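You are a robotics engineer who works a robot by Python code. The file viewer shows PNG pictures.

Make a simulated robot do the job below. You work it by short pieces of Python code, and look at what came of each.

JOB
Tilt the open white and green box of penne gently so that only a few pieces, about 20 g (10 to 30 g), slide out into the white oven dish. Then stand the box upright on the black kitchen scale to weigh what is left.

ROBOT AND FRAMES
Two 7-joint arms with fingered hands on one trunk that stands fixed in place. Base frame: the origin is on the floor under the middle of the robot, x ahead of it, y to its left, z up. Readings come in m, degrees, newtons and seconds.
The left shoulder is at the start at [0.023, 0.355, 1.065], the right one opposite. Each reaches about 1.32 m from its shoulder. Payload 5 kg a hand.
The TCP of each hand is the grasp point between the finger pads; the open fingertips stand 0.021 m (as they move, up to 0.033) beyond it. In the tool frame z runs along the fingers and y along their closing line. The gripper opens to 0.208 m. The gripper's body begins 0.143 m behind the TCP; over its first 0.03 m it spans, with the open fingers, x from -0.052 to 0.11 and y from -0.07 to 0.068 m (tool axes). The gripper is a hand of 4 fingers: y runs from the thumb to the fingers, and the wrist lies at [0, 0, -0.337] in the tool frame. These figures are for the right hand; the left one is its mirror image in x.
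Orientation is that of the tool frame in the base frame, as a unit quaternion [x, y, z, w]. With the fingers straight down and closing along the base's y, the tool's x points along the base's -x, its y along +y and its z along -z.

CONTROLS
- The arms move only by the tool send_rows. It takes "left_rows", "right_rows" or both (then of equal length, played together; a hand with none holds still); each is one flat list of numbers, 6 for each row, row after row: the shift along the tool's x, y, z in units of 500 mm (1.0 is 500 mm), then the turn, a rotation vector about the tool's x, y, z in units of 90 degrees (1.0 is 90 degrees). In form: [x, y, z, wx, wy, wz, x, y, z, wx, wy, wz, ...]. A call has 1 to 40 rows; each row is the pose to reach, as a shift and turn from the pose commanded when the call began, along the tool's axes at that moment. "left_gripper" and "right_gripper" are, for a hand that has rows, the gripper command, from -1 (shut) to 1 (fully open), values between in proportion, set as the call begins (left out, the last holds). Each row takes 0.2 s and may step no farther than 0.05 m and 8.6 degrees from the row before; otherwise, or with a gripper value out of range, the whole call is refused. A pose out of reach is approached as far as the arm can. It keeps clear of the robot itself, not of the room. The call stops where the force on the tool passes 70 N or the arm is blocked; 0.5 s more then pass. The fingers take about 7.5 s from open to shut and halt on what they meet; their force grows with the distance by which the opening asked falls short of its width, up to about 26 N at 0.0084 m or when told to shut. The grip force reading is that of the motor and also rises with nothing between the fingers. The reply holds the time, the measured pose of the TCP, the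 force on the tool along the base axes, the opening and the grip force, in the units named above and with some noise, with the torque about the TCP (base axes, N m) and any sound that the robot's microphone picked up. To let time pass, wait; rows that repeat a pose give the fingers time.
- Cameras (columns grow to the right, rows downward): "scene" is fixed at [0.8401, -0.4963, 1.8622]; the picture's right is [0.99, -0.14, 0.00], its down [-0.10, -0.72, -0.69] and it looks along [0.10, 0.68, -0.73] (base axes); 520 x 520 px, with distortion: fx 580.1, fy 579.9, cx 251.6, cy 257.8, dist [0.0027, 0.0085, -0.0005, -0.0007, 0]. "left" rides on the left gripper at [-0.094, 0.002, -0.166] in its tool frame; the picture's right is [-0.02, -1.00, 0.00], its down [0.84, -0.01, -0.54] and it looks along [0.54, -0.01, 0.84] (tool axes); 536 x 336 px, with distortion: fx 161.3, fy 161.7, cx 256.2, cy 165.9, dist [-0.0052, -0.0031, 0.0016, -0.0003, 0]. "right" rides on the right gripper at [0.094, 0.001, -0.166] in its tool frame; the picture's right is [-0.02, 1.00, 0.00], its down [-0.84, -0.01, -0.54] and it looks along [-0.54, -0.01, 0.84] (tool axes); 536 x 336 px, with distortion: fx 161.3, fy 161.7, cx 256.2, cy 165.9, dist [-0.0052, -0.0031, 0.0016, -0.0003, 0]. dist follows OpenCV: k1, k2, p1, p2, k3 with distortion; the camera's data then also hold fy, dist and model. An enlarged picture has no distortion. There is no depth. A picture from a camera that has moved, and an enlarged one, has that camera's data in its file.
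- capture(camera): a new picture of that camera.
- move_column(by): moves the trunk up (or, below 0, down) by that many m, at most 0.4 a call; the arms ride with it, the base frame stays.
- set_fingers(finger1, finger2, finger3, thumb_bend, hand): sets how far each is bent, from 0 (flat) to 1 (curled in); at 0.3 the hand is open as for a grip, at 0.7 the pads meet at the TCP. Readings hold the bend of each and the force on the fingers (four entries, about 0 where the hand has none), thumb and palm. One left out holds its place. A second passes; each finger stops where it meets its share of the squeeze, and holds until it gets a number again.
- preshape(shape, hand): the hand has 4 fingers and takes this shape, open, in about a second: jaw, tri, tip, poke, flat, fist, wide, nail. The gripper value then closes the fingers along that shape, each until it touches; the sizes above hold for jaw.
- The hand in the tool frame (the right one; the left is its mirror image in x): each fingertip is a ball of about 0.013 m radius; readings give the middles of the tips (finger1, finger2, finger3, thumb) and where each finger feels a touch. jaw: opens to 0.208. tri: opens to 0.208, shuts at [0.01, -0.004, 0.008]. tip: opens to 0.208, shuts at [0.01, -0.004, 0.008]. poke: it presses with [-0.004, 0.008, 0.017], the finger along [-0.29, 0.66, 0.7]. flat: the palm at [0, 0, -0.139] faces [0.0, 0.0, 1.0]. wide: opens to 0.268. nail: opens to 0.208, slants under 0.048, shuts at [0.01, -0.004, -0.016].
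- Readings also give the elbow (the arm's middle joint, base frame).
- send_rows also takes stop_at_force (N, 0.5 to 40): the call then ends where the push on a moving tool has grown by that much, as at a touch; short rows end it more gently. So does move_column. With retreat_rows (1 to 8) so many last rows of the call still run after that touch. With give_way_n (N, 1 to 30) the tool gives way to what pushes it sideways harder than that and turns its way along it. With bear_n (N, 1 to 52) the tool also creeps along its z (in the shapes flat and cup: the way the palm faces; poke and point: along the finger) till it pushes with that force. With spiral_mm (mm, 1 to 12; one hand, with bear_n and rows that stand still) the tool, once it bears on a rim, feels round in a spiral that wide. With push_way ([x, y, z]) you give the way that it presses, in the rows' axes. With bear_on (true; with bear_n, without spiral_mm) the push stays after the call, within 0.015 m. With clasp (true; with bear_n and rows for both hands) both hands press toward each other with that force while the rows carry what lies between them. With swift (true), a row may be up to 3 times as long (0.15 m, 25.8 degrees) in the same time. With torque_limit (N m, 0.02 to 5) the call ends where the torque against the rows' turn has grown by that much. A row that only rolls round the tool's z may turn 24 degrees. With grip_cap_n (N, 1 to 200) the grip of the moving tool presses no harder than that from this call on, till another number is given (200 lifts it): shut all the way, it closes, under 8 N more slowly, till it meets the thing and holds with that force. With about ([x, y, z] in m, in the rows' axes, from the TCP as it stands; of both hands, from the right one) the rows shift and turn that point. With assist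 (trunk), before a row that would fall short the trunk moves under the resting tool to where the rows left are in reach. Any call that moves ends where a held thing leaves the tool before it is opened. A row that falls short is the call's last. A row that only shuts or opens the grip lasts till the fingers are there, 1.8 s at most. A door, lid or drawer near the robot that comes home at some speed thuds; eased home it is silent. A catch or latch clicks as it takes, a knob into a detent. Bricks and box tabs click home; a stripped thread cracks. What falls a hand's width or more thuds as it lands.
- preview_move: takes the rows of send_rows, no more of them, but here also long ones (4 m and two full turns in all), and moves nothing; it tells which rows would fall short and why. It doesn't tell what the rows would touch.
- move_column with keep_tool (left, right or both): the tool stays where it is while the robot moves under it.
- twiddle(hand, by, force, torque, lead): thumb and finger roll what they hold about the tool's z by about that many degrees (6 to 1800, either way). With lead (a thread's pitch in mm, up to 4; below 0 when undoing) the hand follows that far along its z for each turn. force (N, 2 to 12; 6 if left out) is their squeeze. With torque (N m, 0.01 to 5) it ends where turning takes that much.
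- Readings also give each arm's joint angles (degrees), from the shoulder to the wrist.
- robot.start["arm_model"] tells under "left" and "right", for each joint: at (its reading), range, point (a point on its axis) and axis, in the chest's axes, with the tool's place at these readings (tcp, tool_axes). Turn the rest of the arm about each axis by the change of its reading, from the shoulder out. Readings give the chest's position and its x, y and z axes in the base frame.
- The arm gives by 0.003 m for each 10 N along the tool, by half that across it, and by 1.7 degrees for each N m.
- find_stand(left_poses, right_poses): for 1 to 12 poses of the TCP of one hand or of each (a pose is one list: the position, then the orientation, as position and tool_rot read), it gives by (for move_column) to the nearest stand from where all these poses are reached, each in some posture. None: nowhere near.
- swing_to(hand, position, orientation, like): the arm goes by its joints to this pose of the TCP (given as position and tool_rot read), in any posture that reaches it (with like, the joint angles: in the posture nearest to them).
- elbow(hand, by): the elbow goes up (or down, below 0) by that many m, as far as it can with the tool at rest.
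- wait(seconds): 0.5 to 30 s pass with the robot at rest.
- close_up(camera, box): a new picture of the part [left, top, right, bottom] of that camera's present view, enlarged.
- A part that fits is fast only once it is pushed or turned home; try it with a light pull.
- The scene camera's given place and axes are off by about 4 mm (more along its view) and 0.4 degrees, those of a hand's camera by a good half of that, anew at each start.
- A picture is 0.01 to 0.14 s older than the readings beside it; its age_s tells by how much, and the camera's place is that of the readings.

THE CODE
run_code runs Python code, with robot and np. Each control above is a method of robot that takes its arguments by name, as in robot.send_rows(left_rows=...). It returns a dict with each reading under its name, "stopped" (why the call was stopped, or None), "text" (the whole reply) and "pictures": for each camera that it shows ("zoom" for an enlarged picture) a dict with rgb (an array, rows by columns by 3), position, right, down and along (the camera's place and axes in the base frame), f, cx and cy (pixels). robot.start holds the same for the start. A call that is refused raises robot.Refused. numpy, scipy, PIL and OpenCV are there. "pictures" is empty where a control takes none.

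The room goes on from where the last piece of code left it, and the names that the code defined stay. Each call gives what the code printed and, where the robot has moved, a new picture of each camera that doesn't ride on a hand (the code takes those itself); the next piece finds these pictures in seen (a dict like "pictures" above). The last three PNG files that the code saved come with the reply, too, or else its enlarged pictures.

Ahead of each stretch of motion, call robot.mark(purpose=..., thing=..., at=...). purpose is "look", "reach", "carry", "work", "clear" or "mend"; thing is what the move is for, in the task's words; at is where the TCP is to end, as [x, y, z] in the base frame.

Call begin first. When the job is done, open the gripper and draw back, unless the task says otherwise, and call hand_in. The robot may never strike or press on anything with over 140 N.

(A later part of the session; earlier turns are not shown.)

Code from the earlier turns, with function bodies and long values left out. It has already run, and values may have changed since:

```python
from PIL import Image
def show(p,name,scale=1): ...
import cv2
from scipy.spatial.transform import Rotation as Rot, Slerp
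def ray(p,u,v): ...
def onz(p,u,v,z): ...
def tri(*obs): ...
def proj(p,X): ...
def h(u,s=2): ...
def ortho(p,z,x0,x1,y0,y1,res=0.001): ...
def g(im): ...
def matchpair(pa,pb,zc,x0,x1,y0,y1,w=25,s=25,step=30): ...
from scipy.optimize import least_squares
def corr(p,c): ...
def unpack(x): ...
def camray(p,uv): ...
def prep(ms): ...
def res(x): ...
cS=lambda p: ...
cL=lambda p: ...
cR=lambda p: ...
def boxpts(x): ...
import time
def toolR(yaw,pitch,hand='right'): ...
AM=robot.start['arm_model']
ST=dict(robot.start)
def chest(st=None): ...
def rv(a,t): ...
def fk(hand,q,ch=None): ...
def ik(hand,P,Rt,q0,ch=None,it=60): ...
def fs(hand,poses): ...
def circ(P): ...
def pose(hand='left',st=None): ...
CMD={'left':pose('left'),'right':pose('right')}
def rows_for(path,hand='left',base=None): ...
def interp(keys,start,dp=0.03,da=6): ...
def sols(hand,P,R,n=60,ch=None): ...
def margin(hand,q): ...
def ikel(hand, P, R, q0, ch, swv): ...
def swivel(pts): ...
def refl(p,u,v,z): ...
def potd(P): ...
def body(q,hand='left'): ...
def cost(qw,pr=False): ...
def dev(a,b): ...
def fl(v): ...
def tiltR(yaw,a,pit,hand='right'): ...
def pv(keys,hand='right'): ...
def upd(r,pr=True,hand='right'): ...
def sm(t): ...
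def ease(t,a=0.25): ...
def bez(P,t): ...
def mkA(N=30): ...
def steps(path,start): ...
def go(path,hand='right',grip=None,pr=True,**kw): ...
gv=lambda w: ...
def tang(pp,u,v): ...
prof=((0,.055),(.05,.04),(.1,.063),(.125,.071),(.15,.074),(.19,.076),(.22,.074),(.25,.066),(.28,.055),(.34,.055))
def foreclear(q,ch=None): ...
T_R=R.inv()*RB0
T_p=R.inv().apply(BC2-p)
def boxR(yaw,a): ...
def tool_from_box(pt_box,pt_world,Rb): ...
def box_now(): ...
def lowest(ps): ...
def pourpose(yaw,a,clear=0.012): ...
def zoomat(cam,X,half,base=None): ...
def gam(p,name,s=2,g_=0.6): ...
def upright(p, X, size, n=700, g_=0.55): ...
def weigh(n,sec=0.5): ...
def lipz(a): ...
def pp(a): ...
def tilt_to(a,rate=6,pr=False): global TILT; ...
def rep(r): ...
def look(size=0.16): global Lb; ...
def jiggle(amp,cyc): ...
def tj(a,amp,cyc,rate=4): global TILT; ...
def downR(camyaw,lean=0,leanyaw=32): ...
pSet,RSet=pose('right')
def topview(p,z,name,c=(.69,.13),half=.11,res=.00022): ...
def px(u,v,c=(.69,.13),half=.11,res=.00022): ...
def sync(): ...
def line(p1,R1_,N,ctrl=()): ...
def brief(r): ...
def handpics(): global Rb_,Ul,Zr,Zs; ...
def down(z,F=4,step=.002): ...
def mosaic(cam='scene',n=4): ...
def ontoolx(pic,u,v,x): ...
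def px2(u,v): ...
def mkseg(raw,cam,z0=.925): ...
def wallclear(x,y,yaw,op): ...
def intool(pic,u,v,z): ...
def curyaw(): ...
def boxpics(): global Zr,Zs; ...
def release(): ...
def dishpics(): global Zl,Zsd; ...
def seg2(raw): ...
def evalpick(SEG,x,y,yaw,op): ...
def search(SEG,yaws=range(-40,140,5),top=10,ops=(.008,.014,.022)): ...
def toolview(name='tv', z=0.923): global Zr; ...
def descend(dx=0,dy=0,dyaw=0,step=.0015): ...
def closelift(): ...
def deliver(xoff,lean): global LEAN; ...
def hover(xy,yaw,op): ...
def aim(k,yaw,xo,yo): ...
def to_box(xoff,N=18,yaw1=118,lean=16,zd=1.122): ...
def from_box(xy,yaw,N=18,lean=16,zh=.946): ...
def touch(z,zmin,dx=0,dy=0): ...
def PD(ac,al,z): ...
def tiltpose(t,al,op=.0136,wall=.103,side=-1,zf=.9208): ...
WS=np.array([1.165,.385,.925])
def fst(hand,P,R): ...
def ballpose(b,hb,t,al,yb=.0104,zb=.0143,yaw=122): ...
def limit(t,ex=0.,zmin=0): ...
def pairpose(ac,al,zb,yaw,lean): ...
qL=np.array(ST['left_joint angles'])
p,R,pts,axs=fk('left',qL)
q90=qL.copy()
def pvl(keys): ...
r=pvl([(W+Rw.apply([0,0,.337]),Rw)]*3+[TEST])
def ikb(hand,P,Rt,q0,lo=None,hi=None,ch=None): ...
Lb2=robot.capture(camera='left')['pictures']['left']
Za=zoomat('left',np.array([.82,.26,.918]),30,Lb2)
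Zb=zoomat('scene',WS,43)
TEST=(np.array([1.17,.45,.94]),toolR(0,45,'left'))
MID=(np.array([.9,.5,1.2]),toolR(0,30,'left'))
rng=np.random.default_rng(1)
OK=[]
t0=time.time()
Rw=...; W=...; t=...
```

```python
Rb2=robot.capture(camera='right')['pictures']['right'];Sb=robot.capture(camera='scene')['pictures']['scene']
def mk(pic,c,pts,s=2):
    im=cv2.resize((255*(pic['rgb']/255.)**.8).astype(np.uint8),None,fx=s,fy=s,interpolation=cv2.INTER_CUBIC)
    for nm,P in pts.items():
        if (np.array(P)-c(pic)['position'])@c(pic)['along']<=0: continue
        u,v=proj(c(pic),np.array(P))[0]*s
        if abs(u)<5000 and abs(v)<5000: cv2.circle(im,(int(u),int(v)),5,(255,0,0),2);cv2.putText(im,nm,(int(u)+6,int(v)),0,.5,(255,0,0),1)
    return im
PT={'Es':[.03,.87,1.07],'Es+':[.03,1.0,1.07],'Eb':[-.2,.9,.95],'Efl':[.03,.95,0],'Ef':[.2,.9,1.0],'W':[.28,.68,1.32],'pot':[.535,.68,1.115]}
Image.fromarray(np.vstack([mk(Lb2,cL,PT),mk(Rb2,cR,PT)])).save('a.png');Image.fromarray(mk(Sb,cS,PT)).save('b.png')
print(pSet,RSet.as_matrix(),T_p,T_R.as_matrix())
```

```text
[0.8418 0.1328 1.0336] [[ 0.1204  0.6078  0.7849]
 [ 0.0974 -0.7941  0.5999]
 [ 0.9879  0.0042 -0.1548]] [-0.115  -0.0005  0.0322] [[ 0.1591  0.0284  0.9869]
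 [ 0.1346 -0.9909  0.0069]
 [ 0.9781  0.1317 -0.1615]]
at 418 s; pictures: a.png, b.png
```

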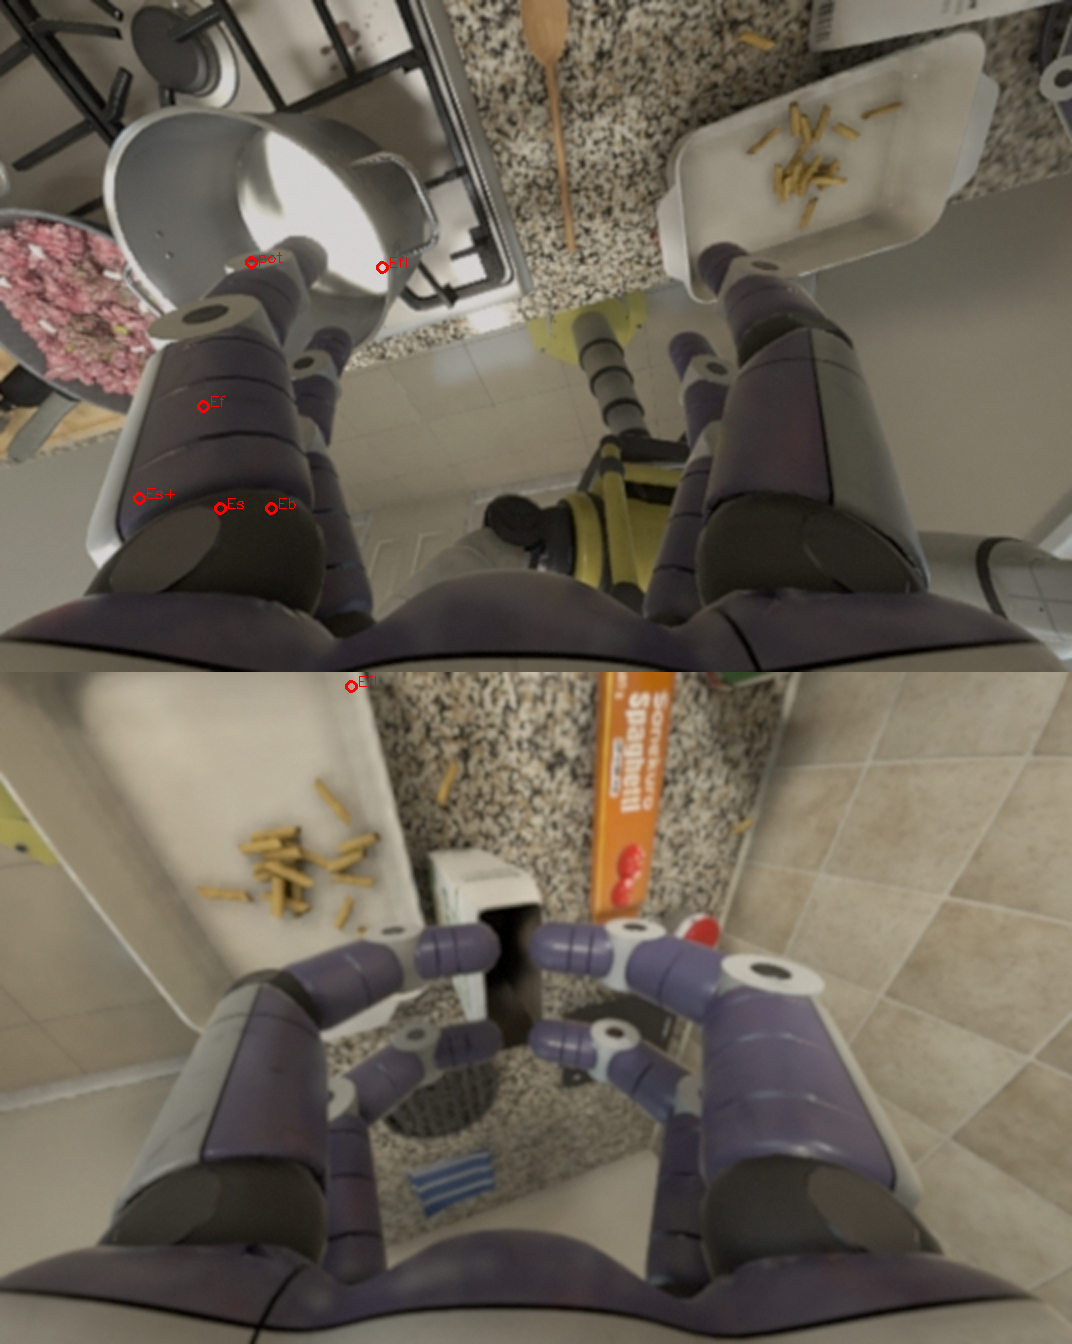

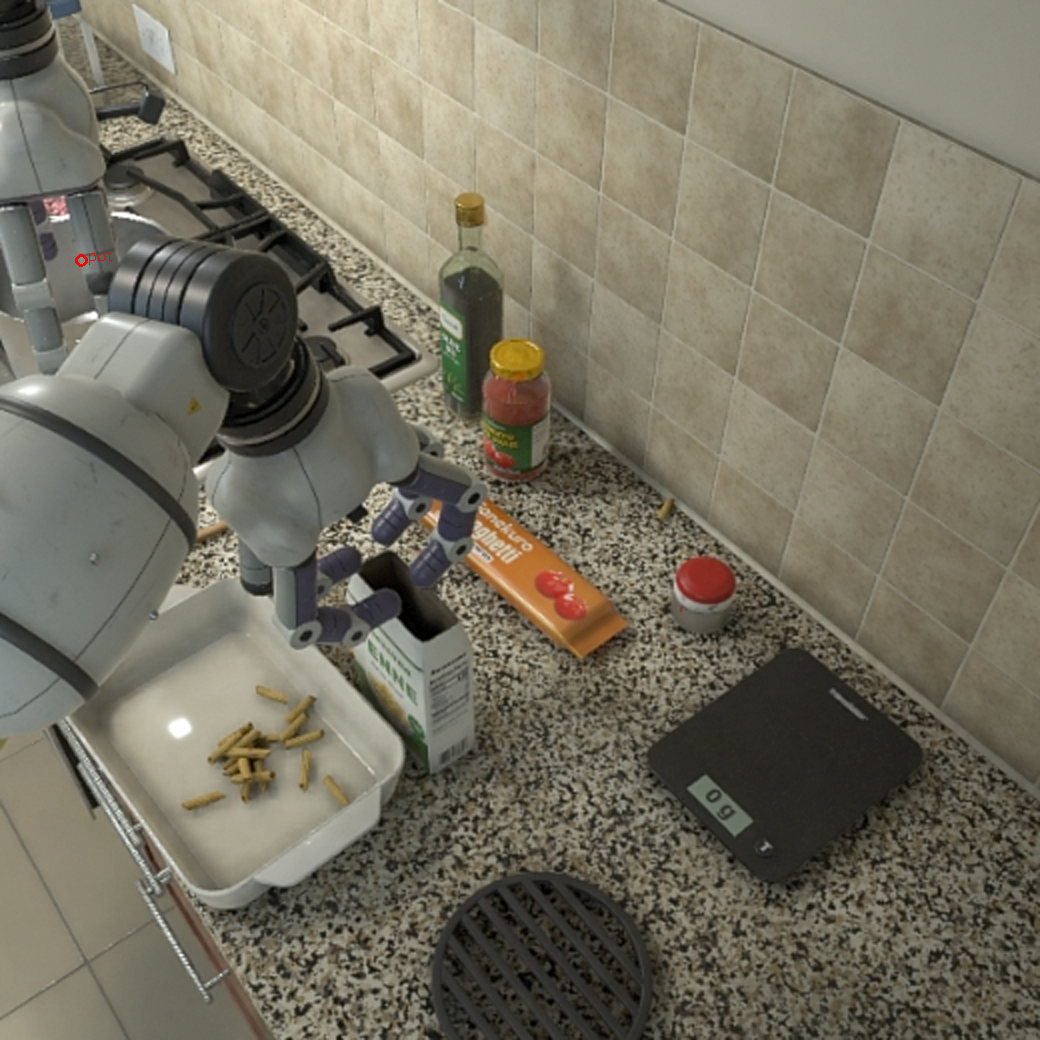

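```python
print('pan handle',onz(cL(Lb2),8,228,1.0) if False else '')
p0,Ra=sync();RG=toolR(30,10,'right');nG=np.array([np.cos(np.radians(30)),np.sin(np.radians(30)),0])
PG=np.array([.8529,.1413,1.036])-.008*nG;PP=PG-.075*RG.apply([0,0,1])
path=line(PP,RG,22,ctrl=[p0+[-.03,-.02,.11],PP+[-.06,-.035,.12]])
t=pv(path+[(PG,RG)]);print(t,steps(path,CMD['right']));assert t.startswith('every')
HPts=np.array([[sx*.045,sy*y_,z_] for sx in(-1,1) for sy in(-1,1) for y_,z_ in((.13,.03),(.07,.03),(.1,-.05),(.135,-.06),(.07,-.14))]+[[.11,0,-.15]])
def boxdist(P,c=np.array([.8529,.1413,.914+.0985]),yaw=29.7):
    d=np.abs(Rot.from_euler('z',-yaw,degrees=True).apply(P-c))-[.025,.0585,.0985];return np.linalg.norm(np.maximum(d,0),axis=-1)
for i,(P,R_) in enumerate(path):
    Q=P+R_.apply(HPts);print(i,np.round(P,3),round(boxdist(Q).min(),3),round(Q[:,2].min(),3),round(Q[:,1].max(),3))
```

```text
pan handle 
every row is in reach (np.float64(0.01761600929498703), np.float64(6.289586904099529))
0 [0.846 0.151 1.125] 0.031 1.053 0.252
1 [0.844 0.15  1.13 ] 0.032 1.056 0.249
2 [0.841 0.148 1.138] 0.033 1.06 0.243
3 [0.837 0.145 1.148] 0.035 1.066 0.235
4 [0.831 0.141 1.159] 0.039 1.071 0.223
5 [0.823 0.135 1.169] 0.046 1.075 0.207
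6 [0.814 0.129 1.175] 0.055 1.077 0.19
7 [0.805 0.123 1.179] 0.058 1.077 0.181
8 [0.796 0.117 1.18 ] 0.056 1.076 0.188
9 [0.788 0.111 1.177] 0.052 1.073 0.193
10 [0.78  0.105 1.172] 0.046 1.069 0.198
11 [0.774 0.1   1.165] 0.041 1.063 0.203
12 [0.768 0.096 1.155] 0.04 1.057 0.207
13 [0.765 0.093 1.143] 0.043 1.049 0.211
14 [0.763 0.091 1.129] 0.048 1.041 0.215
15 [0.763 0.09  1.113] 0.051 1.033 0.218
16 [0.765 0.091 1.095] 0.038 1.023 0.222
17 [0.77  0.093 1.079] 0.027 1.015 0.225
18 [0.774 0.096 1.066] 0.024 1.008 0.228
19 [0.778 0.098 1.057] 0.023 1.003 0.23
20 [0.781 0.1   1.051] 0.023 1.001 0.231
21 [0.782 0.1   1.049] 0.022 0.999 0.232
at 418 s; pictures: scene
```

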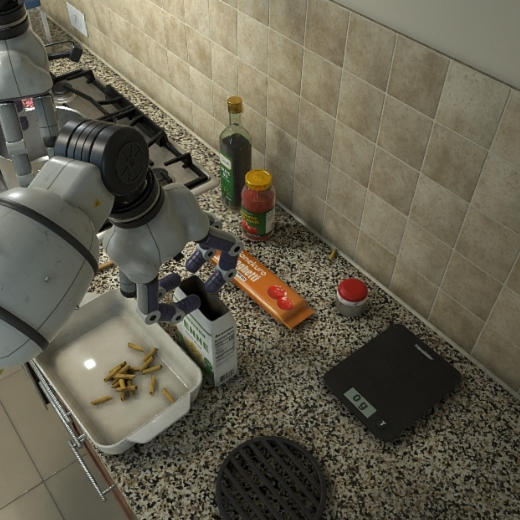

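```python
SW=np.array([[sx*.045,y_,.033] for sx in(-1,1) for y_ in np.linspace(-.13,.13,27)])
print([round(boxdist(P+R_.apply(SW)).min(),3) for P,R_ in path])
assert boxdist(path[7][0]+path[7][1].apply(SW)).min()>.015
robot.mark(purpose='reach',thing='box of penne',at=fl(PG))
r=go(path[:8],pr=False);assert r['stopped'] is None
r=upd(robot.preshape(shape='jaw',hand='right'),False);brief(r)
r=go(path[8:],pr=False,grip=gv(.146),grip_cap_n=15);brief(r);print(r['right_elbow'] if 'right_elbow' in r else [k for k in r])
Rb_=robot.capture(camera='right')['pictures']['right']
def boxc(c,yaw,z0=.914):
    return np.array([[c[0],c[1],z0]+Rot.from_euler('z',yaw,degrees=True).apply([sx*.025,sy*.0585,z_]) for z_ in(0,.122,.197) for sx in(-1,1) for sy in(-1,1)])
Zr=cR(robot.close_up(camera='right',box=[100,20,420,220])['pictures']['zoom']);im=Zr['rgb'].copy()
im=cv2.resize(im,None,fx=2,fy=2,interpolation=cv2.INTER_CUBIC)
for u,v in proj(Zr,boxc([.8529,.1413],29.7))*2: cv2.circle(im,(int(u),int(v)),4,(255,0,0),1)
Image.fromarray(im).save('a.png')
```

```text
[np.float64(0.0), np.float64(0.0), np.float64(0.0), np.float64(0.0), np.float64(0.006), np.float64(0.015), np.float64(0.023), np.float64(0.03), np.float64(0.035), np.float64(0.037), np.float64(0.038), np.float64(0.036), np.float64(0.037), np.float64(0.04), np.float64(0.046), np.float64(0.046), np.float64(0.035), np.float64(0.024), np.float64(0.021), np.float64(0.018), np.float64(0.017), np.float64(0.016)]
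t 421.0 stop None p [0.8057, 0.1235, 1.1798] F [0.1, -0.5, 0.5] gap 0.1961 ff [0.1, 0.0, 0.0, 0.0, 0.0, 0.0] tips [[0.0294, 0.1141, 0.0096], [-0.029, 0.1141, 0.009], [-0.029, -0.1132, 0.0096], [0.0302, -0.1148, 0.0093]] touch None q [121.1, 13.1, -89.3, 77.2, 104.1, -67.7, 64.0] []
t 424.6 stop None p [0.7811, 0.101, 1.0508] F [0.1, -0.1, 0.9] gap 0.1441 ff [0.0, 0.0, 0.0, 0.1, 0.0, 0.0] tips [[0.029, 0.0857, 0.0083], [-0.0292, 0.0858, 0.0091], [-0.0289, -0.086, 0.0081], [0.03, -0.0858, 0.0076]] touch None q [84.1, 23.9, -77.7, 120.1, 15.1, -68.5, 163.6] []
[0.4997, -0.5302, 1.0168]
at 425 s; pictures: scene, a.png
```

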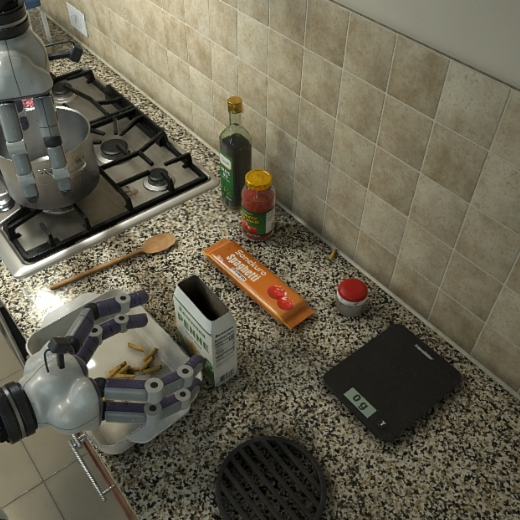

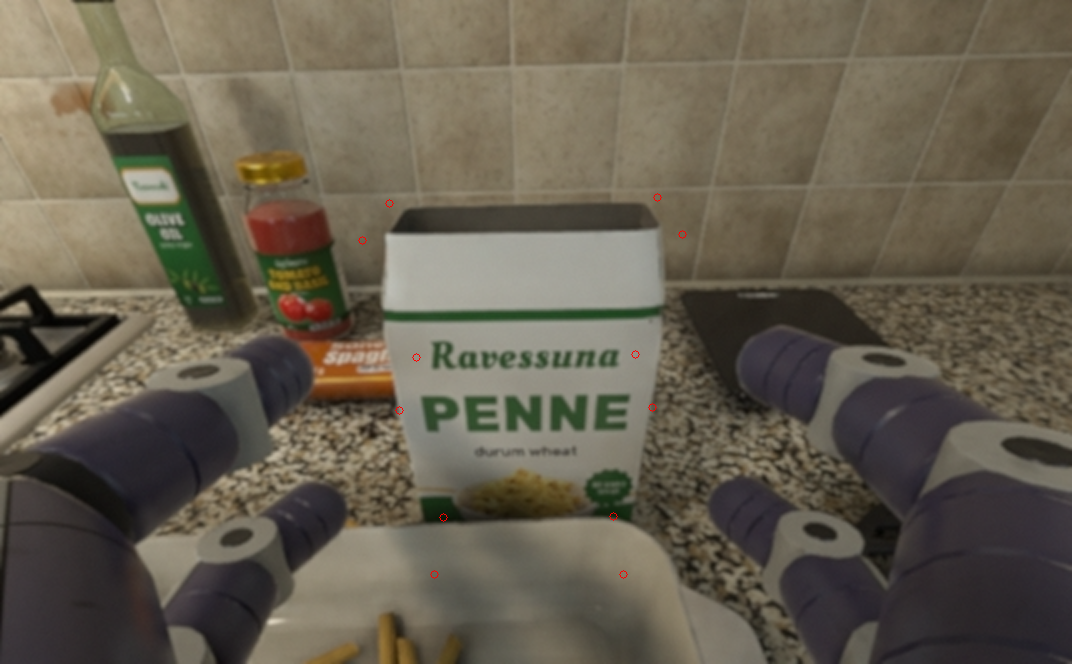

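```python
r=go(line(PG,RG,7),pr=False);brief(r)
r=go([CMD['right']],pr=False,grip=-1,grip_cap_n=15);brief(r)
print(r['right_grip force'] if 'right_grip force' in r else [k for k in r if k.startswith('right')])
Zs=zoomat('scene',np.array([.85,.14,1.02]),80);Image.fromarray(cv2.resize(Zs['rgb'],(900,900),interpolation=cv2.INTER_CUBIC)).save('a.png')
```

```text
t 426.5 stop None p [0.848, 0.1374, 1.0357] F [0.8, 0.0, 0.3] gap 0.1441 ff [0.0, 0.0, 0.1, 0.1, 0.0, 0.1] tips [[0.029, 0.0857, 0.0083], [-0.0292, 0.0858, 0.0091], [-0.0289, -0.086, 0.0081], [0.03, -0.0858, 0.0076]] touch None q [71.7, 15.8, -65.8, 109.2, 11.9, -64.8, 148.4] []
t 428.4 stop None p [0.8482, 0.1369, 1.0358] F [0.05, -0.11, -0.16] gap 0.114 ff [12.0, 11.4, 11.6, 0.1, 11.3, 0.1] tips [[0.0284, 0.0679, 0.0084], [-0.0289, 0.068, 0.0076], [-0.0296, -0.0708, 0.0079], [0.0295, -0.0713, 0.0079]] touch [[0.0292, 0.0579, 0.0075], [-0.0288, 0.0589, 0.0076], [-0.029, -0.0612, 0.0081], [0.0293, -0.0614, 0.0082]] q [71.7, 15.9, -65.8, 109.3, 11.9, -64.7, 148.5] []
['right_position', 'right_tool_rot', 'right_ft_force', 'right_mean force', 'right_moment', 'right_finger_gap', 'right_finger_force', 'right_shape', 'right_bend', 'right_finger forces', 'right_fingertips', 'right_touch', 'right_joint angles', 'right_elbow', "right joints allow a turn about the tool's z of"]
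at 428 s; pictures: scene, a.png
```

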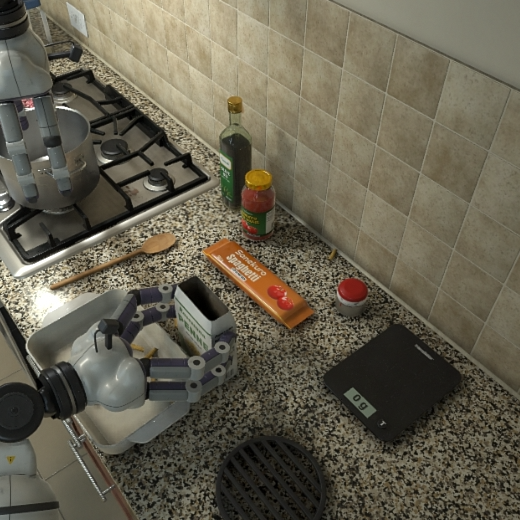

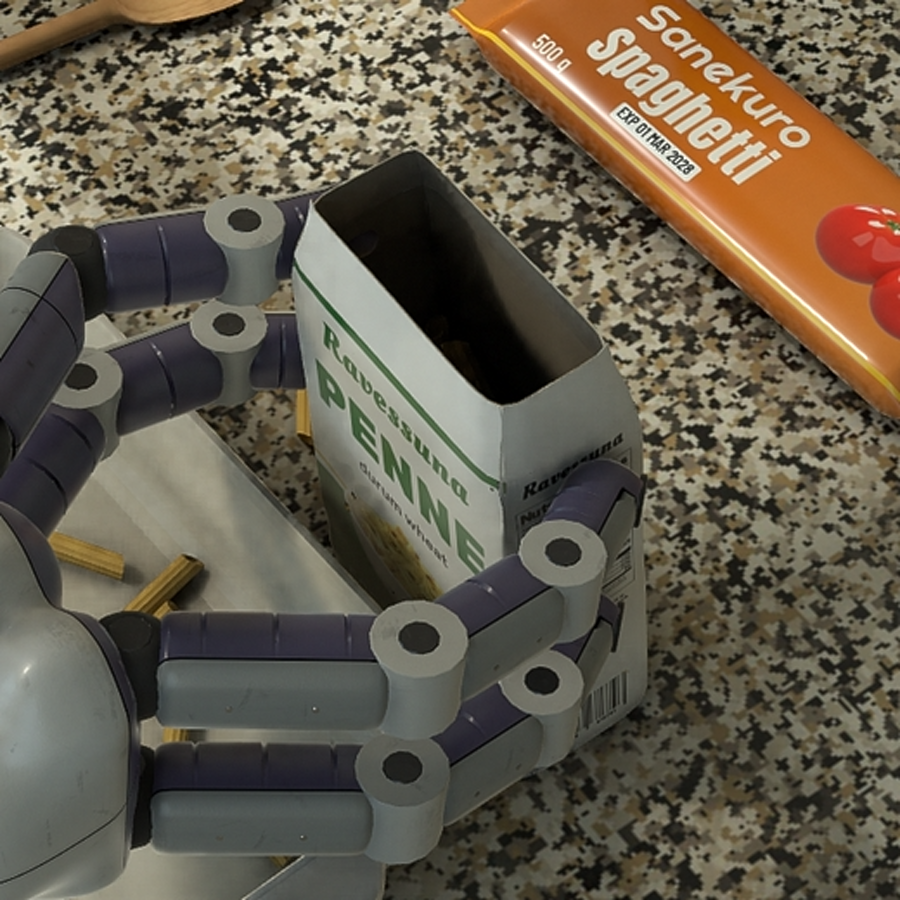

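```python
p0,Ra=sync();pm,Rm_=pose('right')
BOXT=Rm_.inv().apply(np.array([.8529,.1413,.914])-pm);BOXT[1]=-.0015;BOXR=Rm_.inv()*Rot.from_euler('z',29.7,degrees=True);ZG=pm[2]
def boxnow():
    p,R_=pose('right');return p+R_.apply(BOXT),R_*BOXR
PH=p0+[.905-.8529,.06-.1413,.025]
path=line(PH,Ra,9,ctrl=[p0+[.006,.003,.035]]);print(pv(path))
robot.mark(purpose='carry',thing='box of penne',at=fl(PH))
r=go(path,pr=False);brief(r);print(r['right_elbow'],boxnow()[0])
Zs=zoomat('scene',np.array([.89,.1,1.02]),90);im=cv2.resize(Zs['rgb'],None,fx=2,fy=2,interpolation=cv2.INTER_CUBIC);b,bR=boxnow()
for u,v in proj(Zs,b+bR.apply(boxc([0,0],0,0)))*2: cv2.circle(im,(int(u),int(v)),4,(255,0,0),1)
Image.fromarray(im).save('a.png')
Zr=zoomat('right',np.array([1.15,.33,.93]),28);gam(Zr,'b',2,.9)
Zt=zoomat('scene',np.array([1.15,.31,.93]),45);gam(Zt,'c',2,.9)
```

```text
every row is in reach
t 430.6 stop None p [0.8981, 0.0548, 1.0578] F [-0.8, -0.2, -1.8] gap 0.1139 ff [12.0, 11.6, 11.6, 0.0, 11.7, 0.0] tips [[0.0284, 0.0679, 0.0084], [-0.0289, 0.068, 0.0076], [-0.0296, -0.0708, 0.0079], [0.0286, -0.0713, 0.0078]] touch [[0.0279, 0.0586, 0.0072], [-0.0293, 0.0578, 0.0073], [-0.0284, -0.061, 0.0077], [0.0301, -0.0611, 0.0081]] q [73.4, 23.6, -62.9, 107.6, 19.8, -57.5, 144.0] []
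[0.4867, -0.5299, 0.939] [0.9027 0.0594 0.936 ]
at 431 s; pictures: scene, a.png, b.png, c.png
```

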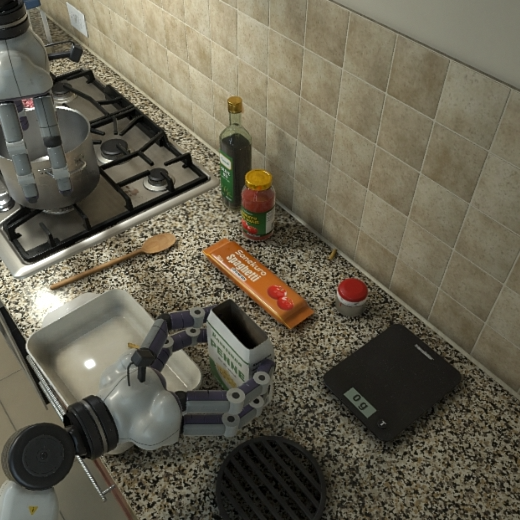

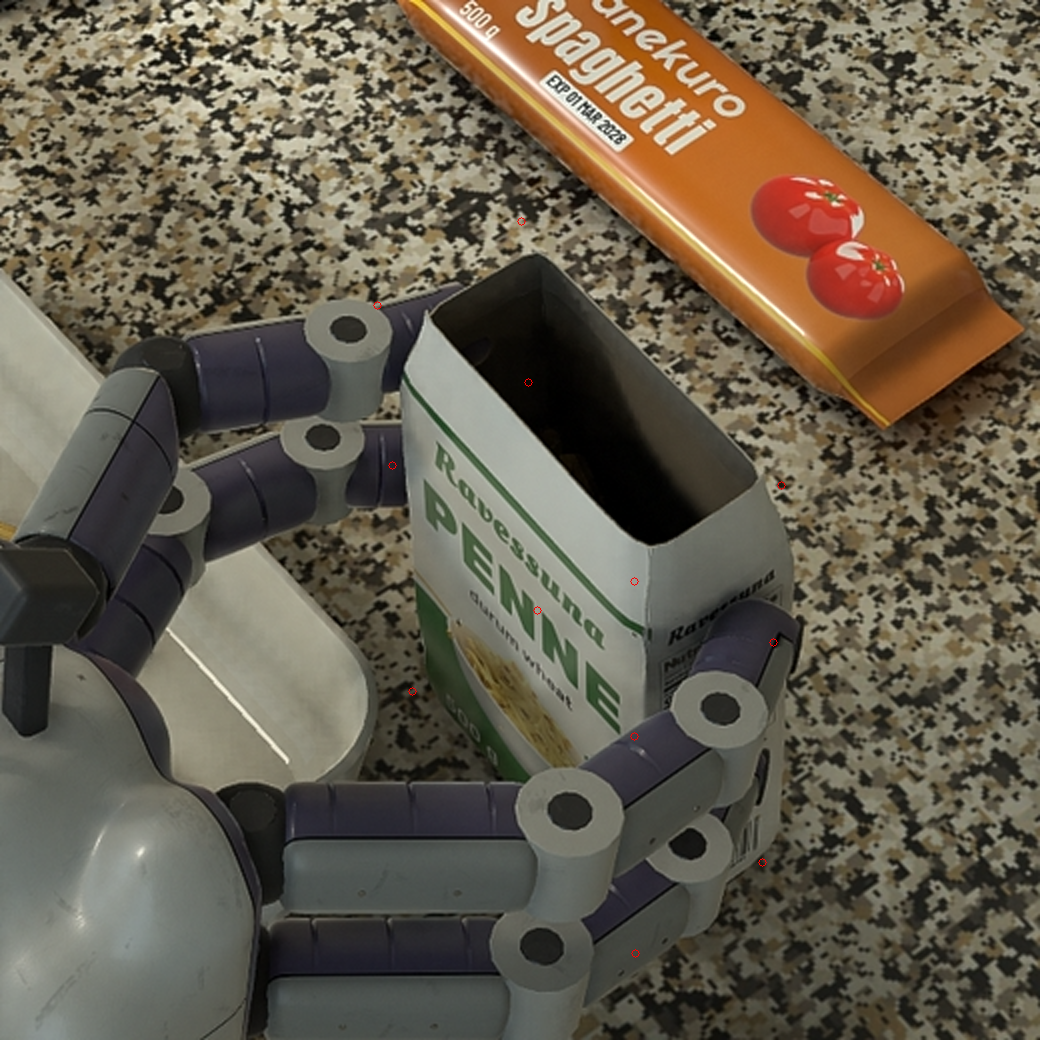

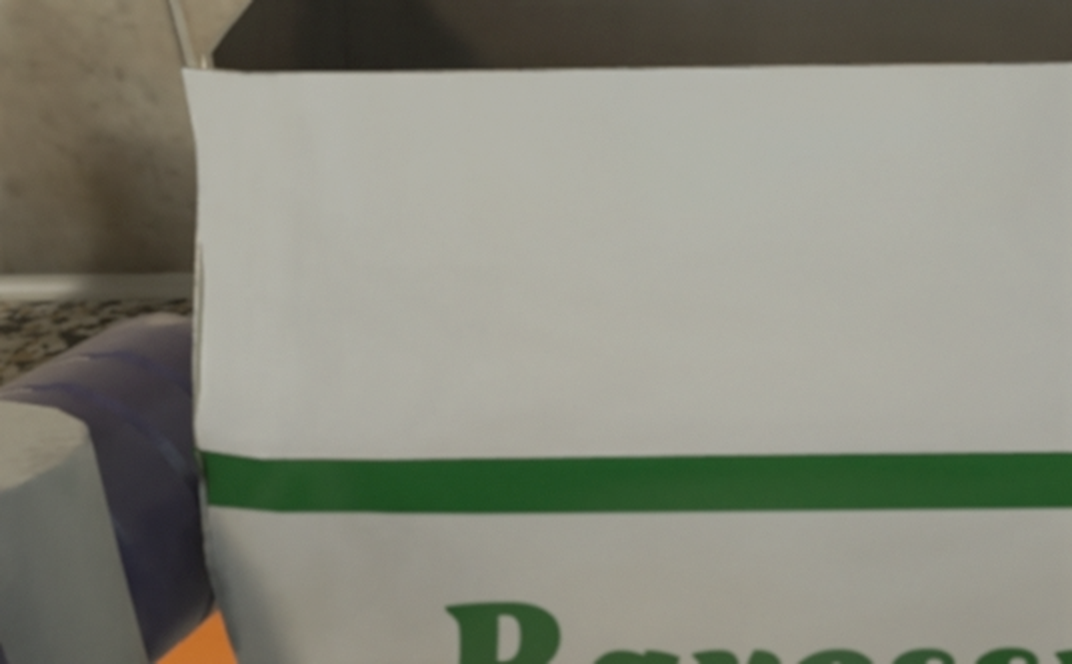

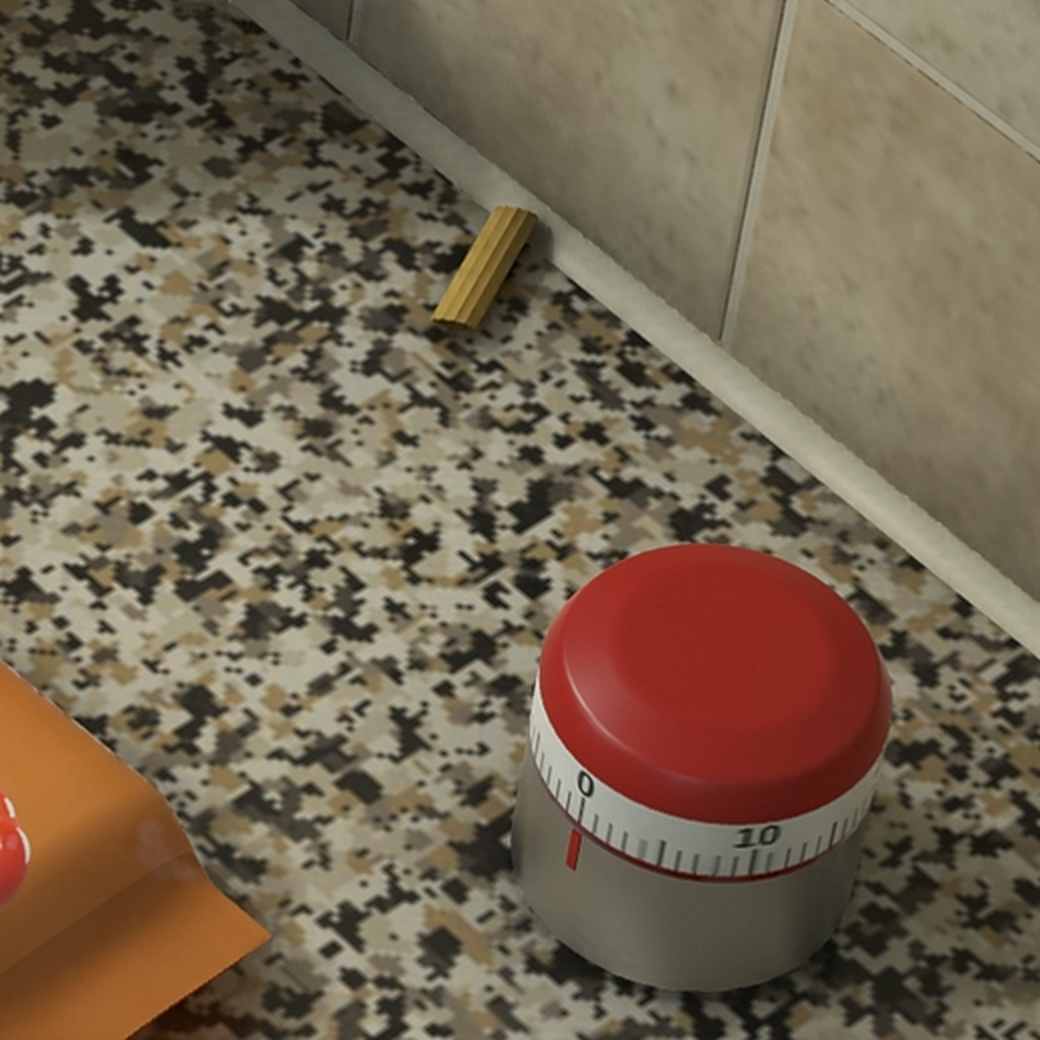

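```python
def syncL(): CMD['left']=(pose('left')[0],CMD['left'][1]);return CMD['left']
def seg(a,b,N,ctrl=(),ez=True):
    sl=Slerp([0,1],Rot.concatenate([a[1],b[1]]));e=(lambda u:min(1,ease(u))) if ez else (lambda u:u)
    return [(bez([a[0],*ctrl,b[0]],e(k/N)),sl(e(k/N))) for k in range(1,N+1)]
def briefL(r):
    print('t',r['time'],'stop',r['stopped'],'p',r['left_position'],'F',r.get('left_mean force',r['left_ft_force']),'gap',r['left_finger_gap'],'ff',r['left_finger forces'],'tips',r['left_fingertips'],'touch',r.get('left_touch'),'q',r['left_joint angles'],'elbow',r['left_elbow'],'| R',r['right_position'],r['right_finger_gap'],'chest',r['chest position'],[l for l in r['text'].split('\n') if not l.startswith(('left_','right_','chest','trunk','time','right joints','left joints'))])
def simq(path,q,hand='left'):
    out=[]
    for P,R_ in path:
        q,e=ik(hand,P,R_,q);out.append((q.copy(),e))
    return out
def cyl(P,c,r_,top):
    P=np.atleast_2d(P);a=np.linalg.norm(P[:,:2]-c,axis=1)-r_;b=P[:,2]-top
    return np.where((a>0)&(b>0),np.hypot(a,b),np.maximum(a,b))
def armclear(q,ch=None):
    p,R_,pts,axs=fk('left',q,ch);A=np.vstack([np.linspace(pts[1],pts[3],10),np.linspace(pts[3],pts[5],12)])
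    return cyl(A,[.535,.68],.15,1.115).min()-.09,cyl(A,[1.006,.489],.04,1.085).min()-.07,cyl(A,[.96,.6],.04,1.22).min()-.07
print(prof)
CMD['left']=pose('left');A0=CMD['left']
NSP=np.array([.8035,.244]);HOV=(np.array([*(NSP+.029*np.array([np.cos(np.radians(57)),np.sin(np.radians(57))])),1.02]),toolR(57,90,'left'))
for W,yw,pt in(([.27,.68,1.33],-25,15),([.2,.7,1.36],-25,20),([.17,.7,1.45],0,50),([.33,.66,1.27],-25,5)):
    Rw=toolR(yw,pt,'left');B=(np.array(W)+Rw.apply([0,0,.337]),Rw);path=seg(A0,B,14)+seg(B,HOV,22)
    print(W,np.round(B[0],3),pvl(path+[MID,TEST])['text'].split('\n')[0][:200])
    for i,(q,e) in enumerate(simq(path,qL)):
        if i%3==1 or i==35: print('  ',i,np.round(q),round(e,4),np.round(fk('left',q)[2][3],2),np.round(armclear(q),2))
```

```text
((0, 0.055), (0.05, 0.04), (0.1, 0.063), (0.125, 0.071), (0.15, 0.074), (0.19, 0.076), (0.22, 0.074), (0.25, 0.066), (0.28, 0.055), (0.34, 0.055))
[0.27, 0.68, 1.33] [0.565 0.542 1.243] every row is in reach
   1 [-10. 141.  32.  94. -40.  93. -54.] 0.0 [0.13 0.66 1.46] [0.28 0.55 0.43]
   4 [  2. 128.  31. 107. -51.  81. -56.] 0.0 [0.05 0.74 1.4 ] [0.28 0.61 0.5 ]
   7 [ 16. 109.  27. 119. -67.  73. -59.] 0.0001 [0.01 0.83 1.25] [0.23 0.67 0.56]
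   10 [ 31.  76.  29. 128. -86.  82. -68.] 0.0001 [0.11 0.85 0.99] [0.12 0.69 0.59]
   13 [ 28.  64.  36. 130. -89.  83. -76.] 0.0 [0.15 0.82 0.9 ] [0.08 0.69 0.59]
   16 [ 29.  68.  32. 131. -92.  82. -69.] 0.0 [0.13 0.83 0.93] [0.09 0.68 0.58]
   19 [ 33. 103.   5. 132. -87.  54. -45.] 0.0 [-0.01  0.85  1.19] [0.16 0.63 0.54]
   22 [  5. 126.  22. 126. -80.  48. -24.] 0.0 [0.03 0.76 1.38] [0.19 0.56 0.48]
   25 [-10. 142.  29. 115. -66.  52. -15.] 0.0 [0.13 0.66 1.46] [0.22 0.49 0.42]
   28 [-29. 147.  43.  99. -60.  68.  -6.] 0.0 [0.26 0.61 1.44] [0.22 0.41 0.35]
   31 [-64. 147.  86.  80. -77. 100.   8.] 0.0001 [0.43 0.6  1.25] [0.03 0.33 0.28]
   34 [-66. 147.  86.  77. -73.  99.  13.] 0.1387 [0.44 0.6  1.24] [0.02 0.3  0.25]
   35 [-66. 147.  86.  77. -73.  99.  13.] 0.1392 [0.44 0.6  1.24] [0.02 0.29 0.25]
[0.2, 0.7, 1.36] [0.487 0.566 1.245] left hand would fall short: row 33, 34, 35, 36, 37, 38 (row 33: joint 1, 2 at its end (1 is at the shoulder); short by 0.017 m and 3.0 degrees; another posture of the arm reaches the last pose; with a
   1 [-10. 141.  32.  94. -40.  93. -54.] 0.0 [0.13 0.66 1.46] [0.28 0.55 0.43]
   4 [  4. 127.  30. 108. -51.  83. -56.] 0.0 [0.04 0.75 1.39] [0.29 0.63 0.52]
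   7 [ 22. 106.  26. 120. -65.  81. -59.] 0.0001 [-0.    0.84  1.23] [0.24 0.7  0.59]
   10 [ 37.  72.  33. 128. -81.  97. -67.] 0.0 [0.13 0.85 0.97] [0.14 0.75 0.65]
   13 [ 36.  62.  42. 129. -83. 100. -74.] 0.0 [0.17 0.82 0.9 ] [0.12 0.75 0.67]
   16 [ 36.  65.  38. 131. -85.  98. -68.] 0.0 [0.16 0.83 0.92] [0.12 0.74 0.65]
   19 [ 41.  84.  14. 133. -86.  83. -48.] 0.0 [0.08 0.86 1.05] [0.14 0.68 0.59]
   22 [ 11. 122.  21. 128. -76.  56. -29.] 0.0 [0.01 0.78 1.35] [0.21 0.6  0.51]
   25 [ -7. 139.  28. 117. -64.  56. -17.] 0.0 [0.11 0.67 1.46] [0.22 0.51 0.43]
   28 [-26. 147.  40. 100. -57.  68.  -7.] 0.0 [0.25 0.61 1.45] [0.23 0.42 0.36]
   31 [-59. 147.  79.  81. -72.  96.   7.] 0.0 [0.41 0.6  1.28] [0.06 0.34 0.29]
   34 [-66. 147. 101.  77. -83. 106.  14.] 0.0312 [0.43 0.6  1.25] [0.03 0.39 0.31]
   35 [-66. 147. 101.  77. -82. 106.  15.] 0.0334 [0.43 0.6  1.25] [0.03 0.39 0.31]
[0.17, 0.7, 1.45] [0.387 0.7   1.192] left hand would fall short: row 33, 34, 35, 36, 37, 38 (row 33: joint 1, 2 at its end (1 is at the shoulder); short by 0.02 m and 2.0 degrees; another posture of the arm reaches the last pose; with as
   1 [-10. 141.  31.  93. -40.  95. -54.] 0.0 [0.13 0.66 1.46] [0.28 0.54 0.43]
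   4 [  4. 130.  27. 105. -49.  91. -54.] 0.0 [0.04 0.74 1.41] [0.29 0.61 0.5 ]
   7 [ 23. 115.  20. 115. -61.  95. -55.] 0.0 [-0.03  0.81  1.29] [0.27 0.7  0.59]
   10 [-38.  88. 103. 121. -75. 115. -56.] 0.0001 [0.03 0.87 1.08] [0.23 0.79 0.68]
   13 [-36.  82. 104. 123. -76. 114. -62.] 0.0 [-0.    0.86  1.04] [0.25 0.83 0.72]
   16 [-38.  85. 103. 124. -77. 113. -56.] 0.0 [0.01 0.87 1.06] [0.23 0.8  0.69]
   19 [-42.  94.  98. 125. -79. 110. -39.] 0.0 [0.07 0.86 1.12] [0.18 0.7  0.6 ]
   22 [-48. 107.  93. 120. -80. 107. -20.] 0.0 [0.16 0.83 1.19] [0.12 0.59 0.49]
   25 [-53. 121.  88. 111. -79. 104.  -6.] 0.0 [0.26 0.77 1.24] [0.08 0.48 0.4 ]
   28 [-58. 134.  85.  97. -77. 102.   3.] 0.0 [0.35 0.7  1.26] [0.05 0.39 0.32]
   31 [-63. 146.  84.  79. -74. 101.   8.] 0.0 [0.42 0.61 1.26] [0.04 0.32 0.27]
   34 [-66. 147.  86.  77. -73.  99.  13.] 0.1383 [0.44 0.6  1.24] [0.02 0.3  0.25]
   35 [-66. 147.  86.  77. -73.  99.  13.] 0.1392 [0.44 0.6  1.24] [0.02 0.29 0.25]
[0.33, 0.66, 1.27] [0.634 0.518 1.241] every row is in reach
   1 [-10. 141.  32.  94. -41.  92. -54.] 0.0 [0.13 0.66 1.46] [0.28 0.54 0.43]
   4 [  1. 129.  31. 107. -53.  77. -55.] 0.0 [0.05 0.74 1.4 ] [0.28 0.6  0.49]
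   7 [ 14. 109.  26. 121. -72.  64. -56.] 0.0001 [0.01 0.83 1.25] [0.21 0.63 0.53]
   10 [ 25.  74.  25. 130. -95.  67. -66.] 0.0 [0.1  0.85 0.97] [0.07 0.63 0.53]
   13 [ 22.  62.  31. 131. -98.  64. -77.] 0.0 [0.13 0.81 0.87] [0.03 0.61 0.53]
   16 [  23.   67.   26.  132. -102.   65.  -68.] 0.0 [0.13 0.83 0.9 ] [0.03 0.61 0.52]
   19 [  53.   75.   -9.  133. -109.   72.  -42.] 0.0 [0.15 0.85 1.01] [0.04 0.58 0.5 ]
   22 [  76.   57.  -29.  127. -115.  100.  -26.] 0.0001 [0.31 0.77 1.02] [-0.05  0.52  0.45]
   25 [  84.   44.  -39.  115. -116.  115.  -12.] 0.0 [0.41 0.69 1.05] [-0.12  0.44  0.38]
   28 [  95.   38.  -57.   99. -105.  115.    2.] 0.0 [0.44 0.65 1.11] [-0.09  0.38  0.32]
   31 [ 99.  30. -66.  80. -95. 115.  10.] 0.0 [0.47 0.58 1.15] [-0.06  0.31  0.27]
   34 [100.  26. -70.  69. -90. 115.  12.] 0.0 [0.49 0.54 1.16] [-0.05  0.28  0.25]
   35 [101.  25. -71.  68. -90. 115.  12.] 0.0 [0.49 0.54 1.16] [-0.05  0.28  0.25]
at 431 s; pictures: scene
```

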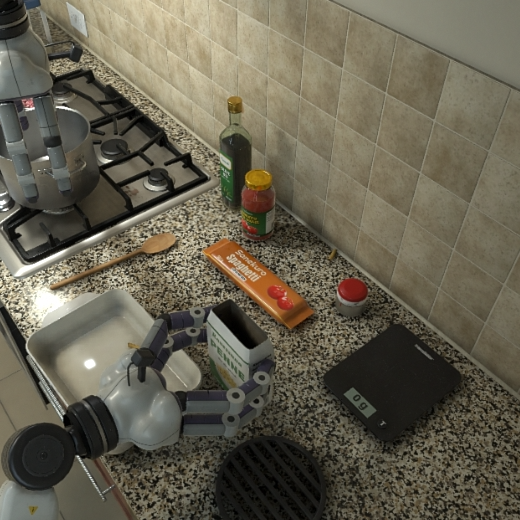

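```python
Lc=cL(Lb2)
Zp=cL(robot.close_up(camera='left',box=[0,90,230,234])['pictures']['zoom']);gam(Zp,'a',2,.7)
for nm,(u,v) in {'handle end':(10,228),'handle root':(32,200),'pan rim':(62,209),'pan far':(10,105),'edge':(200,178),'edge2':(30,224),'pot h1':(218,112),'pot h2':(65,140),'pot rim':(52,95),'pot rim2':(110,54)}.items():
    try: print(nm,[np.round(onz(Lc,u,v,z),3) for z in(.914,.98,1.03,1.08,1.115)])
    except Exception as e: print(nm,[np.round(onz(Lc,(u,v),z),3) for z in(.914,.98,1.03,1.08,1.115)])
```

```text
handle end [array([-0.177,  1.486,  0.914]), array([-0.055,  1.342,  0.98 ]), array([0.038, 1.232, 1.03 ]), array([0.131, 1.122, 1.08 ]), array([0.196, 1.046, 1.115])]
handle root [array([0.05 , 1.274, 0.914]), array([0.14, 1.16, 0.98]), array([0.208, 1.073, 1.03 ]), array([0.276, 0.987, 1.08 ]), array([0.324, 0.927, 1.115])]
pan rim [array([0.02 , 1.172, 0.914]), array([0.114, 1.073, 0.98 ]), array([0.185, 0.998, 1.03 ]), array([0.257, 0.923, 1.08 ]), array([0.307, 0.87 , 1.115])]
pan far [array([0.447, 1.141, 0.914]), array([0.48 , 1.046, 0.98 ]), array([0.504, 0.974, 1.03 ]), array([0.529, 0.903, 1.08 ]), array([0.546, 0.852, 1.115])]
edge [array([0.295, 0.613, 0.914]), array([0.349, 0.595, 0.98 ]), array([0.39 , 0.581, 1.03 ]), array([0.432, 0.567, 1.08 ]), array([0.461, 0.557, 1.115])]
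edge2 [array([-0.121,  1.367,  0.914]), array([-0.006,  1.24 ,  0.98 ]), array([0.081, 1.143, 1.03 ]), array([0.167, 1.047, 1.08 ]), array([0.228, 0.979, 1.115])]
pot h1 [array([0.537, 0.567, 0.914]), array([0.556, 0.556, 0.98 ]), array([0.571, 0.547, 1.03 ]), array([0.586, 0.538, 1.08 ]), array([0.596, 0.532, 1.115])]
pot h2 [array([0.361, 1.026, 0.914]), array([0.406, 0.948, 0.98 ]), array([0.44 , 0.889, 1.03 ]), array([0.474, 0.83 , 1.08 ]), array([0.498, 0.788, 1.115])]
pot rim [array([0.497, 1.007, 0.914]), array([0.522, 0.931, 0.98 ]), array([0.541, 0.874, 1.03 ]), array([0.56 , 0.817, 1.08 ]), array([0.574, 0.777, 1.115])]
pot rim2 [array([0.622, 0.827, 0.914]), array([0.629, 0.778, 0.98 ]), array([0.635, 0.74 , 1.03 ]), array([0.64 , 0.703, 1.08 ]), array([0.644, 0.677, 1.115])]
at 431 s; pictures: a.png
```

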